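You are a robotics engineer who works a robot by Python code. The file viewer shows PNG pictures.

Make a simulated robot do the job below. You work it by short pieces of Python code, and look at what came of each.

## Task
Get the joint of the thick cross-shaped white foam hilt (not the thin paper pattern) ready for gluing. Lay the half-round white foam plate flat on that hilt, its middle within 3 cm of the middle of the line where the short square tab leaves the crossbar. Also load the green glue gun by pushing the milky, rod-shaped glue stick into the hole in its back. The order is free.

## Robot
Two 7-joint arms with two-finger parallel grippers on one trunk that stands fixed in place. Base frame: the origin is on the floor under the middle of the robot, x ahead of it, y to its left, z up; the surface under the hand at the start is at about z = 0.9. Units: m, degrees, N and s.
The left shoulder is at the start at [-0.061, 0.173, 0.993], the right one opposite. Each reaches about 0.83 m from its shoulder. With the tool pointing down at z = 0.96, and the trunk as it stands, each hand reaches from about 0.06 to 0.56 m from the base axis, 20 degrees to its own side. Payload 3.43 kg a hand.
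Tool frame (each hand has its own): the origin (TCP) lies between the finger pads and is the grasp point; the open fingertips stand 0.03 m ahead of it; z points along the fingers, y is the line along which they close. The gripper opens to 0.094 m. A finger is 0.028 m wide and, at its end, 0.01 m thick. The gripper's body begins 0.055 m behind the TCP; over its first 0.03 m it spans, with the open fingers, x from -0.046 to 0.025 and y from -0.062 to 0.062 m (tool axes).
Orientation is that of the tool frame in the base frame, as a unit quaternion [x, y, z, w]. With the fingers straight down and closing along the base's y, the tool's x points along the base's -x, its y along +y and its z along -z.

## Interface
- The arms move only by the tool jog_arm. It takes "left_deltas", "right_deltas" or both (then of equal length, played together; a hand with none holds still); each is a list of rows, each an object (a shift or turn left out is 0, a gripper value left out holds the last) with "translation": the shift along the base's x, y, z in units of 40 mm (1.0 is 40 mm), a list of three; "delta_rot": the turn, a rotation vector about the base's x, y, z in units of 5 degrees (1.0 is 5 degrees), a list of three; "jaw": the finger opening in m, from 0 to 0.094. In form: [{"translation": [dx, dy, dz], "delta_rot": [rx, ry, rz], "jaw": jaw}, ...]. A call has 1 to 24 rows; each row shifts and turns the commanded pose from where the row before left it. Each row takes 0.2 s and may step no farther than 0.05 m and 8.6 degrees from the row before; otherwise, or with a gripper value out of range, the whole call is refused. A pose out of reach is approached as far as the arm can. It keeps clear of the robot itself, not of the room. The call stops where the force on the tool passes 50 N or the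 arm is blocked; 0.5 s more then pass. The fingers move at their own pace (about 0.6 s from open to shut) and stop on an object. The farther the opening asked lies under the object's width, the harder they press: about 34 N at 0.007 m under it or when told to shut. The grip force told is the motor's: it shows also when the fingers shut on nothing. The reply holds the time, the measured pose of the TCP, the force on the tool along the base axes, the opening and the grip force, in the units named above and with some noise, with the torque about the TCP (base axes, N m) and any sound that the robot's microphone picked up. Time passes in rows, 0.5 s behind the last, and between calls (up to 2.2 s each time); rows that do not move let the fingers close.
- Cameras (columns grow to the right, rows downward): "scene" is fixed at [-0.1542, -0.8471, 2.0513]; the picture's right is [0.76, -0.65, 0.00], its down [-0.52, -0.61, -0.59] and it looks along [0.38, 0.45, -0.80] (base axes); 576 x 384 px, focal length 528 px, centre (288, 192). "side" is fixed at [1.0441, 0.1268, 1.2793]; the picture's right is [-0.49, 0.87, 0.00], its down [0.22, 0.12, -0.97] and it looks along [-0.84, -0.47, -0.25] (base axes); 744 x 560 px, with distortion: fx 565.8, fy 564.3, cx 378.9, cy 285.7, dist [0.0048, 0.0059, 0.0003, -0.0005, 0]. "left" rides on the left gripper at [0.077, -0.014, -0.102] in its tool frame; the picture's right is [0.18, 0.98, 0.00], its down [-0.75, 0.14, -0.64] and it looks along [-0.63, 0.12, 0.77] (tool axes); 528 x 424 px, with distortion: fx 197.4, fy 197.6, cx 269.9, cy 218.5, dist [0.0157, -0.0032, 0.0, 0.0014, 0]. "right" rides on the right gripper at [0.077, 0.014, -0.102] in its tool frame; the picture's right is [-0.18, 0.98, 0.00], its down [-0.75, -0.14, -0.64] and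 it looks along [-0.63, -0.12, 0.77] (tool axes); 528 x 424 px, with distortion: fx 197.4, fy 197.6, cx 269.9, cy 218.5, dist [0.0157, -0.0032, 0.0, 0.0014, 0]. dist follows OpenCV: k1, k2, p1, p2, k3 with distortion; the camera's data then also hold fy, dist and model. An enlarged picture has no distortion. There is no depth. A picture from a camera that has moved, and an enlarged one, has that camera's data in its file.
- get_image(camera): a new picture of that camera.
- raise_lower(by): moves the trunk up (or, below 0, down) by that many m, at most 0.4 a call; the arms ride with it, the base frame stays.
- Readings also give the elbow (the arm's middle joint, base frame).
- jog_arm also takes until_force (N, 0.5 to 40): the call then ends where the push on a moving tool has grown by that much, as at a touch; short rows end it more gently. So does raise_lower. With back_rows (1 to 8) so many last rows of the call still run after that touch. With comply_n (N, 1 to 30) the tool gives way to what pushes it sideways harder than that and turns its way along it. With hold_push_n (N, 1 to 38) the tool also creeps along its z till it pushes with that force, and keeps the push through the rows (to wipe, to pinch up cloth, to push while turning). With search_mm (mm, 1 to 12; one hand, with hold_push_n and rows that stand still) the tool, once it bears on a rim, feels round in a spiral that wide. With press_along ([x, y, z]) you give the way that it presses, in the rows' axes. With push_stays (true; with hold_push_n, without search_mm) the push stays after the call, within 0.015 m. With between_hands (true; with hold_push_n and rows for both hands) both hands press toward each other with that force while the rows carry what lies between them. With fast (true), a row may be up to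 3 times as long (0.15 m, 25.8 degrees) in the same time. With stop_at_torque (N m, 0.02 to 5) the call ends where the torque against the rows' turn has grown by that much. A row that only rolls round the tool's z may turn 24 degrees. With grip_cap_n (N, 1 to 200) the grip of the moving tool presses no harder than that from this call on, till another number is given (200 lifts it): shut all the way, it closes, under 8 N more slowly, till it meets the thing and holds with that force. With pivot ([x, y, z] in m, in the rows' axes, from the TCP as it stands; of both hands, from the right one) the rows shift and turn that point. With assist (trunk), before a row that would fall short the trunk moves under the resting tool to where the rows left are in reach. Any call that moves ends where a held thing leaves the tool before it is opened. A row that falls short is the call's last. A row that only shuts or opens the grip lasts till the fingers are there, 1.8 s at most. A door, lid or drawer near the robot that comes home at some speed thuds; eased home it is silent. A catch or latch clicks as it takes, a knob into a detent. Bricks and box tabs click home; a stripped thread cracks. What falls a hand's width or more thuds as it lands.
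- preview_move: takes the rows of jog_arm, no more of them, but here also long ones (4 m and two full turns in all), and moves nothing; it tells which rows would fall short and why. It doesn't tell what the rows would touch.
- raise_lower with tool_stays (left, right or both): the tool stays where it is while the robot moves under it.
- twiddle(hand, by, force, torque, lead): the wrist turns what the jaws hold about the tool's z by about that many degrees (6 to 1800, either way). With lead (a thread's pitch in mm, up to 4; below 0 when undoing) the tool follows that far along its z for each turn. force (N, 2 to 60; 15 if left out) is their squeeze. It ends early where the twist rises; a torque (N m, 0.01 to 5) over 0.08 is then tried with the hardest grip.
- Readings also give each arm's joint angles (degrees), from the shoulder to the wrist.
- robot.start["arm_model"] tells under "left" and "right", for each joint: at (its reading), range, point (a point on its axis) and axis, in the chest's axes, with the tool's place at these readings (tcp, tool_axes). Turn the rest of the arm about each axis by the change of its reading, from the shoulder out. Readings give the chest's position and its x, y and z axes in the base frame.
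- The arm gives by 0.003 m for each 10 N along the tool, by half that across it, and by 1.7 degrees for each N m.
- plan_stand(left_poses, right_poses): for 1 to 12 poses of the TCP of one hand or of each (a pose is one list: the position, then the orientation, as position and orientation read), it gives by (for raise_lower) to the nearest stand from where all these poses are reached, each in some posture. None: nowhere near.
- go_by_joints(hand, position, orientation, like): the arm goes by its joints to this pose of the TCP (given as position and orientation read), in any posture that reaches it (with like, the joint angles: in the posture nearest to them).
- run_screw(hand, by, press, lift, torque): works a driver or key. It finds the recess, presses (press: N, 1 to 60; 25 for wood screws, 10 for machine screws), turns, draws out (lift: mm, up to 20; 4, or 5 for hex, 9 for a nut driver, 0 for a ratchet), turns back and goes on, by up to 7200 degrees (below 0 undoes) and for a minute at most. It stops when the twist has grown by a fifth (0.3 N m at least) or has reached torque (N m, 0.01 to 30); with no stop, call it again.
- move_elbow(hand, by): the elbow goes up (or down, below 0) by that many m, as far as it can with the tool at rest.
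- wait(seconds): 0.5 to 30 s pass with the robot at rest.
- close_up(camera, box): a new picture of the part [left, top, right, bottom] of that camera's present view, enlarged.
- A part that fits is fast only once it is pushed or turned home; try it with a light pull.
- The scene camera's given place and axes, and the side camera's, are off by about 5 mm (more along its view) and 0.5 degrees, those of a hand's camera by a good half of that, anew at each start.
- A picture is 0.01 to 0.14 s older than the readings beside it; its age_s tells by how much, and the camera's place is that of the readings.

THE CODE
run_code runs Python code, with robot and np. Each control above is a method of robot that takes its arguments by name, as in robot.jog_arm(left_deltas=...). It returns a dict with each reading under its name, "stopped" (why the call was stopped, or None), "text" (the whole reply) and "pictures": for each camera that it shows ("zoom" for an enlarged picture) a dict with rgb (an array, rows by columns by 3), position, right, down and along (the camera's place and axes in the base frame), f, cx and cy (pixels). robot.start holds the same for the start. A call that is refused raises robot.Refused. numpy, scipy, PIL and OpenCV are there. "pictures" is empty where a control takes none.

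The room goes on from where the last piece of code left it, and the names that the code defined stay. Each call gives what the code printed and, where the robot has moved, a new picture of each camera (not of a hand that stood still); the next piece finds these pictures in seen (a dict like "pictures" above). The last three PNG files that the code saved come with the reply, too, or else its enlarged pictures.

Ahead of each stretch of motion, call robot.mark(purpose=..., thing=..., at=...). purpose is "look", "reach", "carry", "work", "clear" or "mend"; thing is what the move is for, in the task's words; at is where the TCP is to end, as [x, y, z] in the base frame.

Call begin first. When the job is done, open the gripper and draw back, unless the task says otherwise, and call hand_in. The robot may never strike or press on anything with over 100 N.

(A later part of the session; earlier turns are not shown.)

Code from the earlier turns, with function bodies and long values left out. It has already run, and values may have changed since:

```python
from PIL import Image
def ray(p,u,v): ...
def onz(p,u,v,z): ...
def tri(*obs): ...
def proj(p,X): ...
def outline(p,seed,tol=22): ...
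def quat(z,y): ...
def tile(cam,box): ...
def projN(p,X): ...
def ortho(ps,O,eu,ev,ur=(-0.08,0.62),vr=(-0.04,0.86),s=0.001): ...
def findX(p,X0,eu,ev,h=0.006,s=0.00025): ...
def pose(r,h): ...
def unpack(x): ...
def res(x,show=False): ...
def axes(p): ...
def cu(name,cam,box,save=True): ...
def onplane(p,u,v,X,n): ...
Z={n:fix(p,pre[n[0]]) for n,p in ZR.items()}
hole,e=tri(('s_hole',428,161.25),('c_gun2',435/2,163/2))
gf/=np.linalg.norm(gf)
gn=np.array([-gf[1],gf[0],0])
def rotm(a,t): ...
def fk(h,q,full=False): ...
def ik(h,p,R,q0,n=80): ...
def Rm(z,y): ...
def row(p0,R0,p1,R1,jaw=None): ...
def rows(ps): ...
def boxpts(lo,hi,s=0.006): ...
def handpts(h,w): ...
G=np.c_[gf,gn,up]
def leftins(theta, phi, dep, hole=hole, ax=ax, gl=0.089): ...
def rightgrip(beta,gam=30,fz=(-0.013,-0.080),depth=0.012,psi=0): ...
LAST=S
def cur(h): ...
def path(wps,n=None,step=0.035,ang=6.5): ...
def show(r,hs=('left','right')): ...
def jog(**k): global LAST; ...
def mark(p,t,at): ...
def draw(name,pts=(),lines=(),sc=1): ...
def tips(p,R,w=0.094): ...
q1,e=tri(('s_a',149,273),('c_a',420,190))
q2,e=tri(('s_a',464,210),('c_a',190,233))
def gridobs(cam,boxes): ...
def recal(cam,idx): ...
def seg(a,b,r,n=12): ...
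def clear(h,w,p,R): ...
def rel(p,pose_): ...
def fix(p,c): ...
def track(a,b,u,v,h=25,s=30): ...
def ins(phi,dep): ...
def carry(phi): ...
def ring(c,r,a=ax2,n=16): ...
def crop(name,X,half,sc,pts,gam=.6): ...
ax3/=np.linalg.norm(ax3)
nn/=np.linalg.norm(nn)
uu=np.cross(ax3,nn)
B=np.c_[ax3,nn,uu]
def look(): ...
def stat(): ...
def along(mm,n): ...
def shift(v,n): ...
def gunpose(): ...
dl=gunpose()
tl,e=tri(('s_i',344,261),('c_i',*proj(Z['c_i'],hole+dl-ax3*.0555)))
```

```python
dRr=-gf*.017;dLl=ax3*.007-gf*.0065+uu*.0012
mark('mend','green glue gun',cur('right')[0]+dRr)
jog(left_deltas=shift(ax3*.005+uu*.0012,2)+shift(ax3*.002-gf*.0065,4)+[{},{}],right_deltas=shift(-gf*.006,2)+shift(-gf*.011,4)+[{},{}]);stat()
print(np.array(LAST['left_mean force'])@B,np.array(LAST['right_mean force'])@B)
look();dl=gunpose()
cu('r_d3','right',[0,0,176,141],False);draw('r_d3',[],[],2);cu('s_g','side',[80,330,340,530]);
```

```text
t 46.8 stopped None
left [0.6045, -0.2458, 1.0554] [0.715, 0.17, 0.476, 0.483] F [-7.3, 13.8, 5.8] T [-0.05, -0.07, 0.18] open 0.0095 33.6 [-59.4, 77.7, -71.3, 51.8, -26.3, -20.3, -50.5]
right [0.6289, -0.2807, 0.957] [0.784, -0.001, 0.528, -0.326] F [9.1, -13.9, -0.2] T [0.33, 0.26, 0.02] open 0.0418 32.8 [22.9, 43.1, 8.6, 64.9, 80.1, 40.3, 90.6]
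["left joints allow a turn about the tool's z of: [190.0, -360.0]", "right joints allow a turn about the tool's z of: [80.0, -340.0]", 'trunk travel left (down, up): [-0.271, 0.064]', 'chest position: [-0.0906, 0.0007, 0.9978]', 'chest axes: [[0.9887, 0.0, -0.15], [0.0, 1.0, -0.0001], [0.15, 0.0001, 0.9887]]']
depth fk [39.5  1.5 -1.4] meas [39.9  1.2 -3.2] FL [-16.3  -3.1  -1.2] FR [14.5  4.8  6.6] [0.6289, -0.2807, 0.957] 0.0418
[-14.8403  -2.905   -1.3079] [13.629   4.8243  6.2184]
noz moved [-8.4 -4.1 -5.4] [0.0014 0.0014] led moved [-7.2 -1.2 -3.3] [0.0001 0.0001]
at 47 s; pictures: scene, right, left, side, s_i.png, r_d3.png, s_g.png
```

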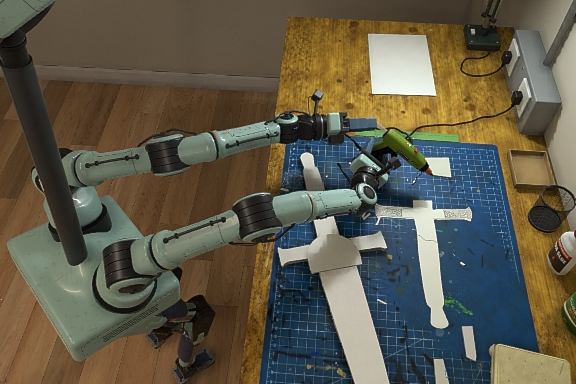

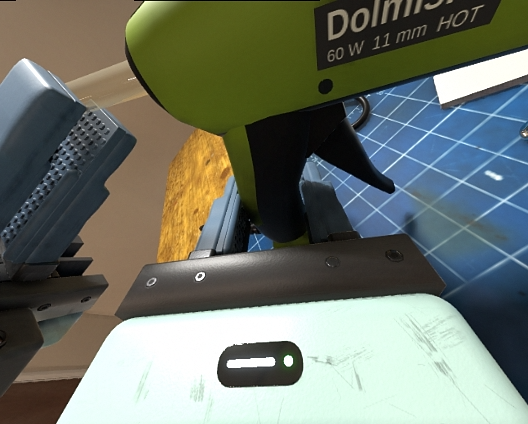

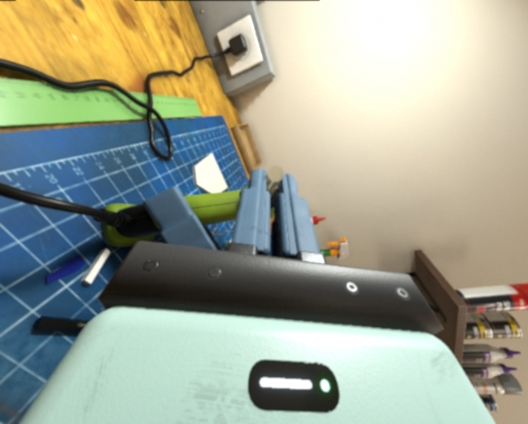

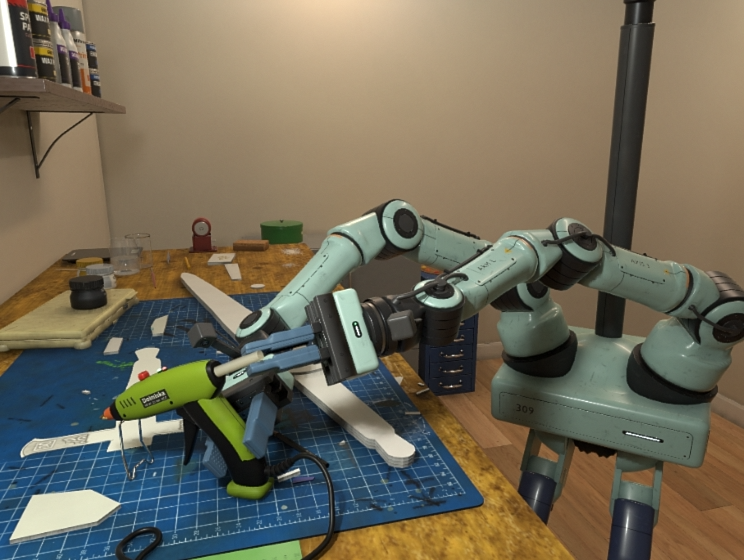

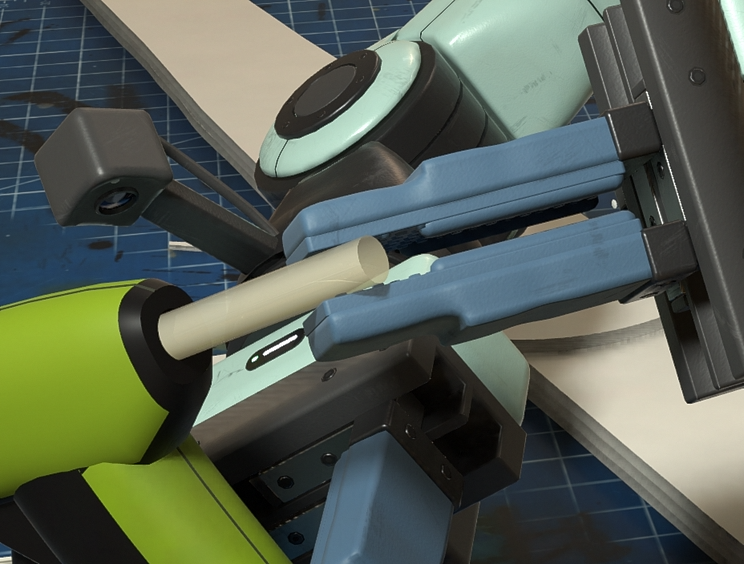

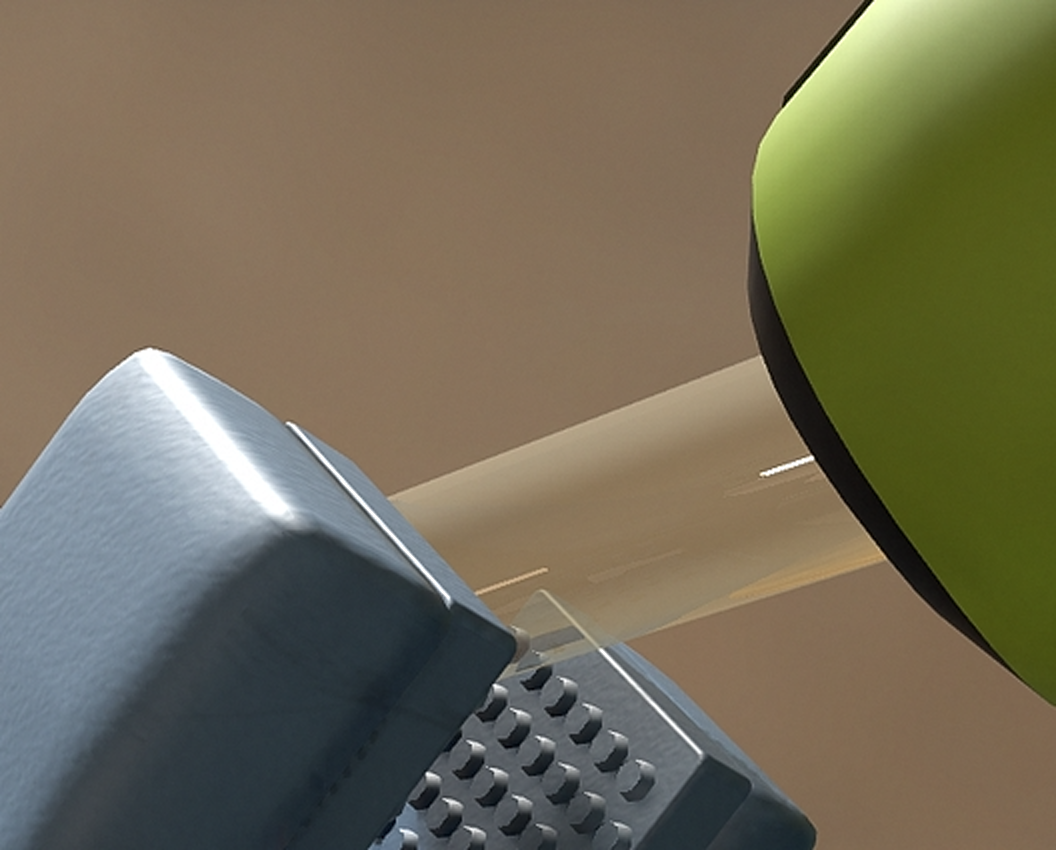

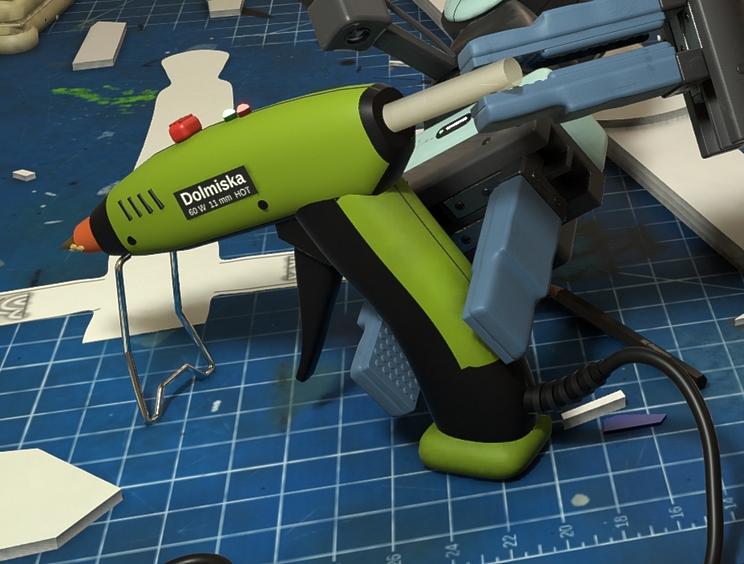

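```python
p,R=cur('left');pb=p-R[:,2]*.13+[0,0.02,.04]
mark('clear','glue stick',pb)
jog(left_deltas=along(-3.5,2)+[{'jaw':0.03}]+[{}],right_deltas=shift(gf*.0075,2)+[{},{}]);stat()
if LAST['left_opening']>0.025:
    p,R=cur('left')
    jog(left_deltas=rows(path([(p,R),(p-R[:,2]*.03,R),(pb,R)],step=.028)))
dl=gunpose();cu('s_g','side',[80,330,340,530]);print(LAST['right_force'],LAST['right_wrist_torque'],LAST['right_position'])
```

```text
t 47.9 stopped None
left [0.6047, -0.249, 1.0544] [0.718, 0.166, 0.472, 0.484] F [0.1, -0.4, 0.1] T [0.0, 0.01, -0.01] open 0.0304 0.0 [-59.1, 77.6, -70.4, 51.2, -27.7, -20.1, -49.9]
right [0.6295, -0.2803, 0.9548] [0.783, 0.007, 0.529, -0.326] F [0.6, 0.7, 0.7] T [-0.01, 0.04, -0.02] open 0.0419 33.0 [22.9, 43.5, 8.5, 64.3, 79.4, 41.1, 90.6]
["left joints allow a turn about the tool's z of: [190.0, -360.0]", "right joints allow a turn about the tool's z of: [80.0, -340.0]", 'trunk travel left (down, up): [-0.271, 0.064]', 'chest position: [-0.0903, 0.0006, 0.9978]', 'chest axes: [[0.9886, 0.0, -0.1504], [0.0, 1.0, 0.0], [0.1504, 0.0, 0.9886]]']
depth fk [43.3 -0.4 -2.1] meas [43.1  0.5 -2.8] FL [ 0.3 -0.   0.3] FR [-0.8  0.8  0.4] [0.6295, -0.2803, 0.9548] 0.0419
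t 50.2 stopped None
left [0.4961, -0.1577, 1.1055] [0.718, 0.166, 0.472, 0.484] F [0.2, 0.1, 0.3] T [-0.03, 0.01, -0.05] open 0.0304 0.0 [-84.3, 63.6, -81.8, 97.6, -25.9, -40.1, -59.6]
["left joints allow a turn about the tool's z of: [70.0, -360.0]", 'trunk travel left (down, up): [-0.271, 0.064]', 'chest position: [-0.0903, 0.0005, 0.9979]', 'chest axes: [[0.9886, 0.0, -0.1504], [0.0, 1.0, 0.0001], [0.1504, -0.0001, 0.9886]]']
noz moved [-5.4 -2.1 -4.1] [0.0002 0.0002] led moved [-7.4 -0.3 -3.8] [0.0001 0.0001]
[0.5, 0.3, -0.3] [0.04, 0.05, 0.06] [0.6295, -0.2807, 0.9547]
at 50 s; pictures: scene, left, side, s_g.png
```

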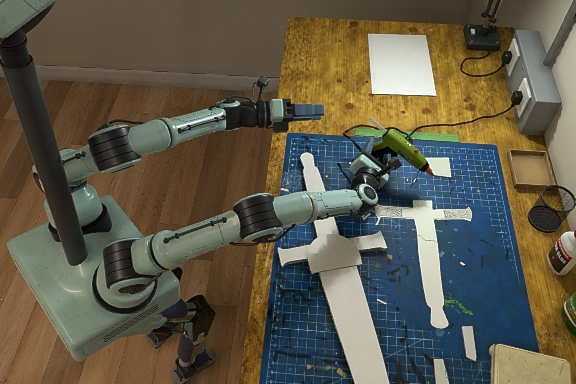

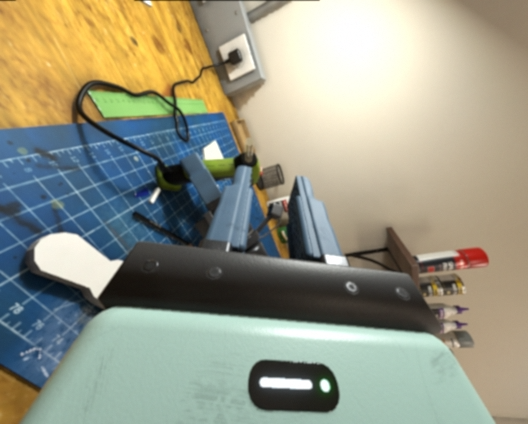

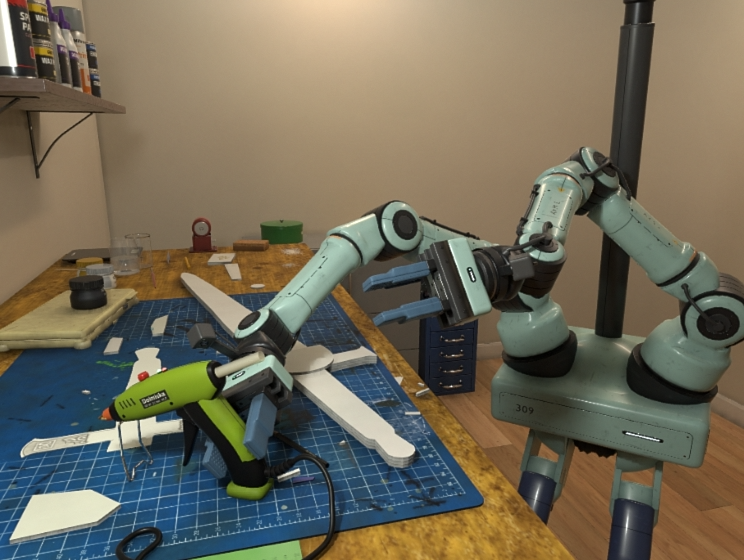

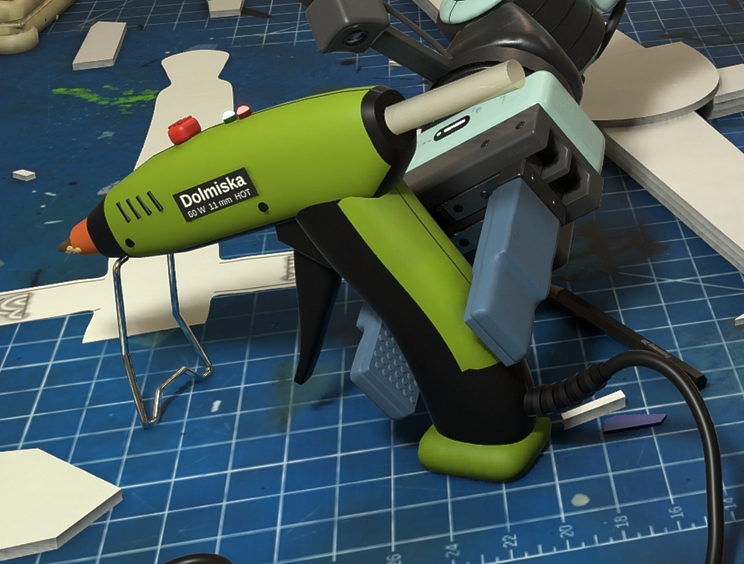

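```python
p,R=cur('right');pb=p-R[:,2]*.12+[0,-.03,.09]
W=path([(p,R),(p-R[:,2]*.03,R),(p-R[:,2]*.06,R),(pb,R)],step=.022)
print(robot.preview_move(right_deltas=rows(W))['text'])
mark('clear','green glue gun',pb)
jog(right_deltas=[{'jaw':0.055}])
d2=gunpose()
if np.linalg.norm(d2-dl)<0.003 and LAST['right_opening']>0.052:
    jog(right_deltas=rows(W))
    d2=gunpose()
cu('s_g','side',[80,330,340,530]);cu('c_i','scene',[332,90,428,154],False);draw('c_i',[],[],2);cu('s_a','side',[220,300,380,420]);
```

```text
every row is in reach
t 50.7 stopped None
right [0.6291, -0.2806, 0.9565] [0.783, 0.007, 0.529, -0.326] F [0.5, 0.4, 0.0] T [0.02, 0.01, 0.0] open 0.0545 0.1 [22.9, 43.4, 8.4, 64.2, 79.3, 41.1, 90.8]
["right joints allow a turn about the tool's z of: [80.0, -340.0]", 'trunk travel left (down, up): [-0.271, 0.064]', 'chest position: [-0.0904, 0.0006, 0.9979]', 'chest axes: [[0.9886, 0.0, -0.1502], [0.0, 1.0, 0.0], [0.1502, 0.0, 0.9886]]']
noz moved [-5.3 -2.  -4.1] [0.0002 0.0002] led moved [-7.5  0.  -3.9] [0.0002 0.0002]
t 53.4 stopped None
right [0.5305, -0.3731, 1.0745] [0.784, 0.007, 0.529, -0.326] F [-1.2, -0.2, 0.2] T [0.0, 0.03, 0.01] open 0.0545 0.0 [33.1, 22.7, 5.7, 74.4, 73.3, 55.0, 101.4]
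["right joints allow a turn about the tool's z of: [70.0, -280.0]", 'trunk travel left (down, up): [-0.271, 0.064]', 'chest position: [-0.0904, 0.0006, 0.9978]', 'chest axes: [[0.9887, 0.0, -0.1502], [0.0, 1.0, 0.0], [0.1502, 0.0, 0.9887]]']
noz moved [-0.5 -1.8 -1.7] [0.0047 0.0047] led moved [-7.5  0.  -3.9] [0.0002 0.0002]
at 53 s; pictures: scene, right, side, s_g.png, c_i.png, s_a.png
```

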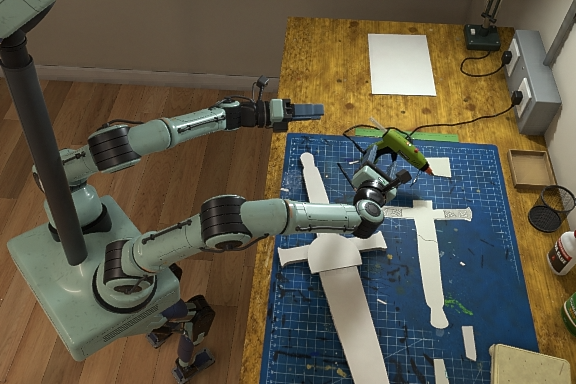

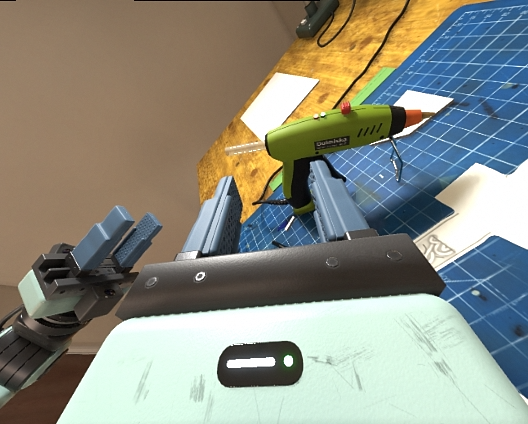

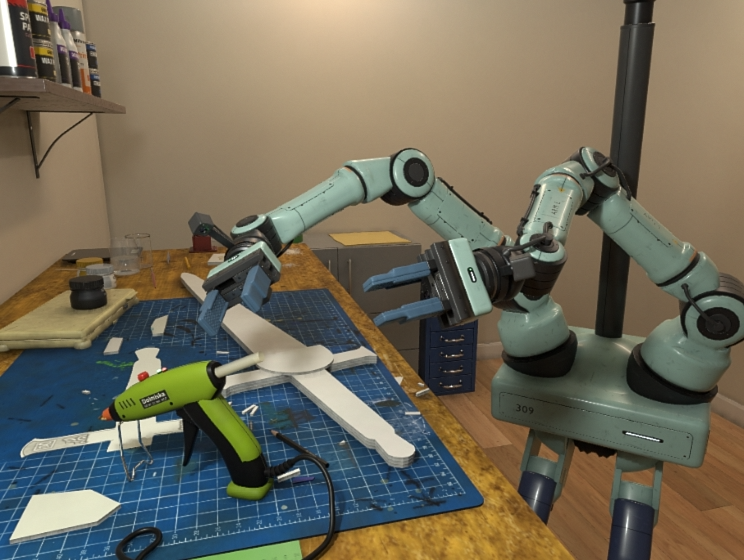

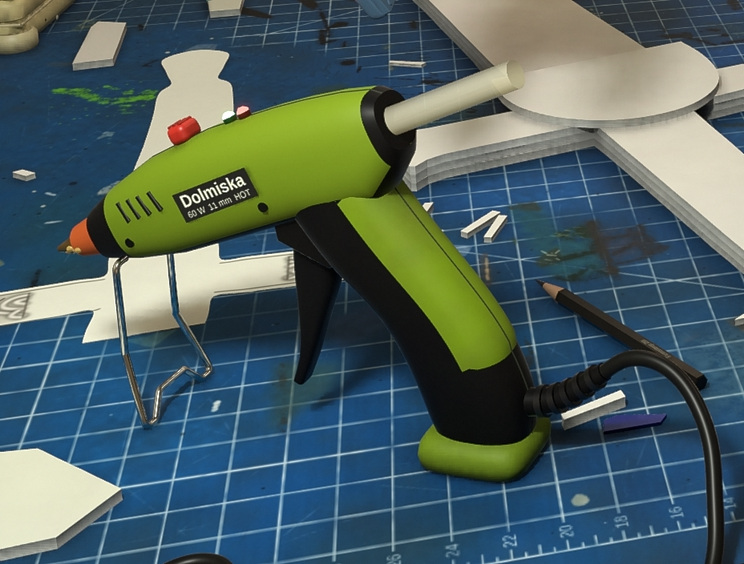

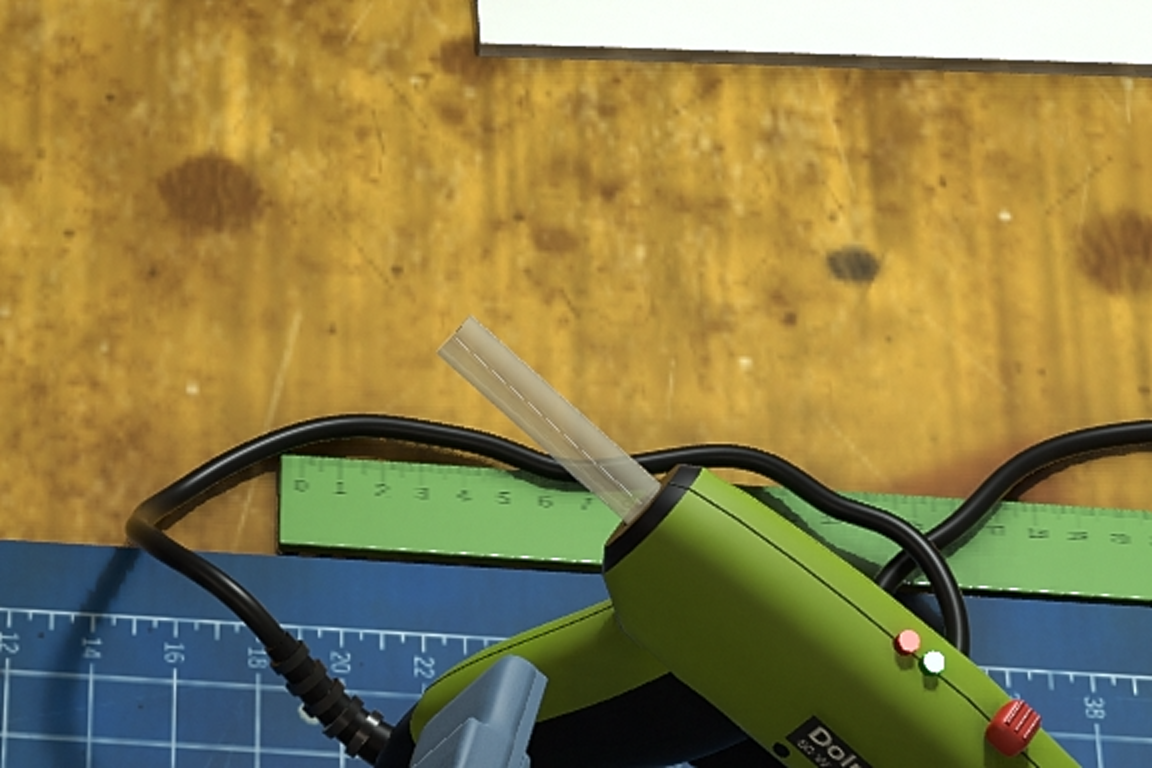

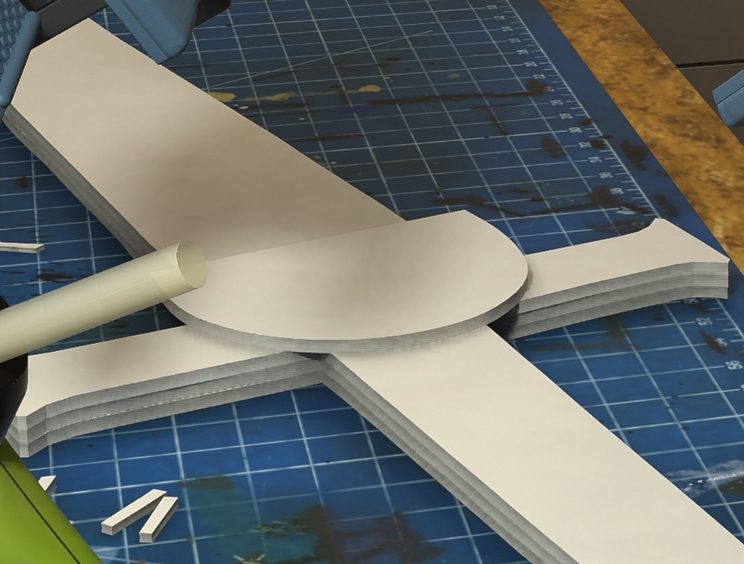

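```python
tl,e=tri(('s_a',192,265),('c_i',454.5/2,333.5/2));print('stick depth mm',100+((tl-hole-d2)@B*1000)[0],e,'gun moved',np.linalg.norm(d2))
cu('c_a','scene',[270,222,396,306]);cu('s_n','side',[85,355,209,448])
print('plate corner shift',tri(('s_a',464,210),('c_a',190,233))[0]-q2, proj(Z['c_a'],q1))
for h in('left','right'):
    p,R=cur(h);P=handpts(h,LAST[h+'_opening'])@R.T+p;print(h,clear(h,LAST[h+'_opening'],p,R),np.linalg.norm(P-tl,axis=1).min())
```

```text
stick depth mm 44.51365802687981 [0.0001 0.0001] gun moved 0.008416128507040368
plate corner shift [0. 0. 0.] [420.8115 190.2105]
left {'minz': np.float64(1.053), 'barrel': 0.172, 'nose': 0.298, 'trigger': 0.227, 'stand': 0.301, 'cord': 0.157} 0.13093572270981954
right {'minz': np.float64(1.037), 'barrel': 0.082, 'nose': 0.124, 'trigger': 0.11, 'stand': 0.126, 'cord': 0.177} 0.12560964078113623
at 53 s; pictures: c_a.png, s_n.png
```

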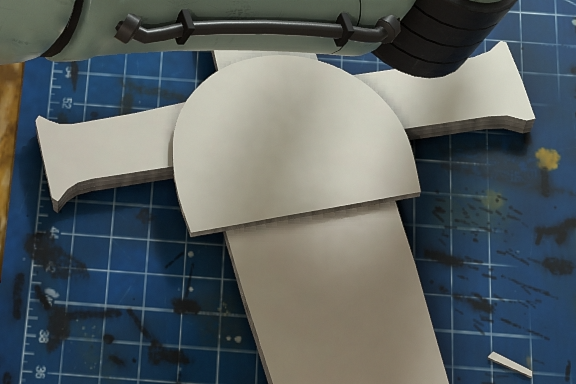

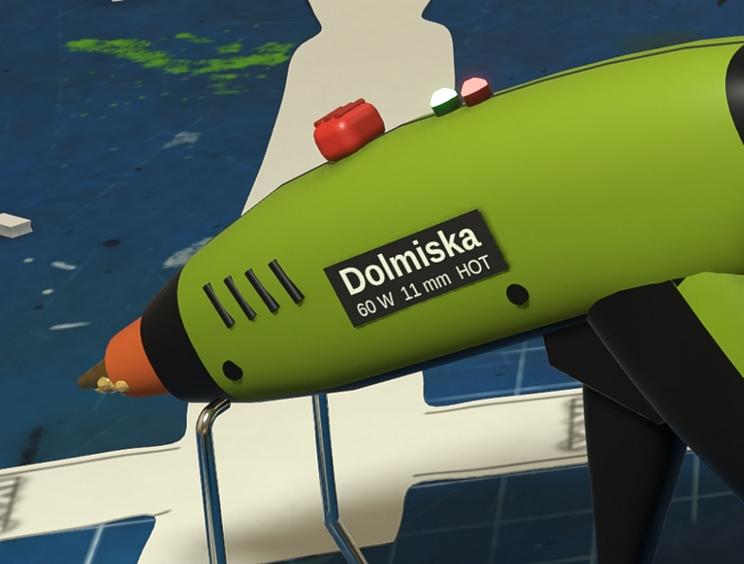

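Request:
hand_in()

```text
Handed in.
```

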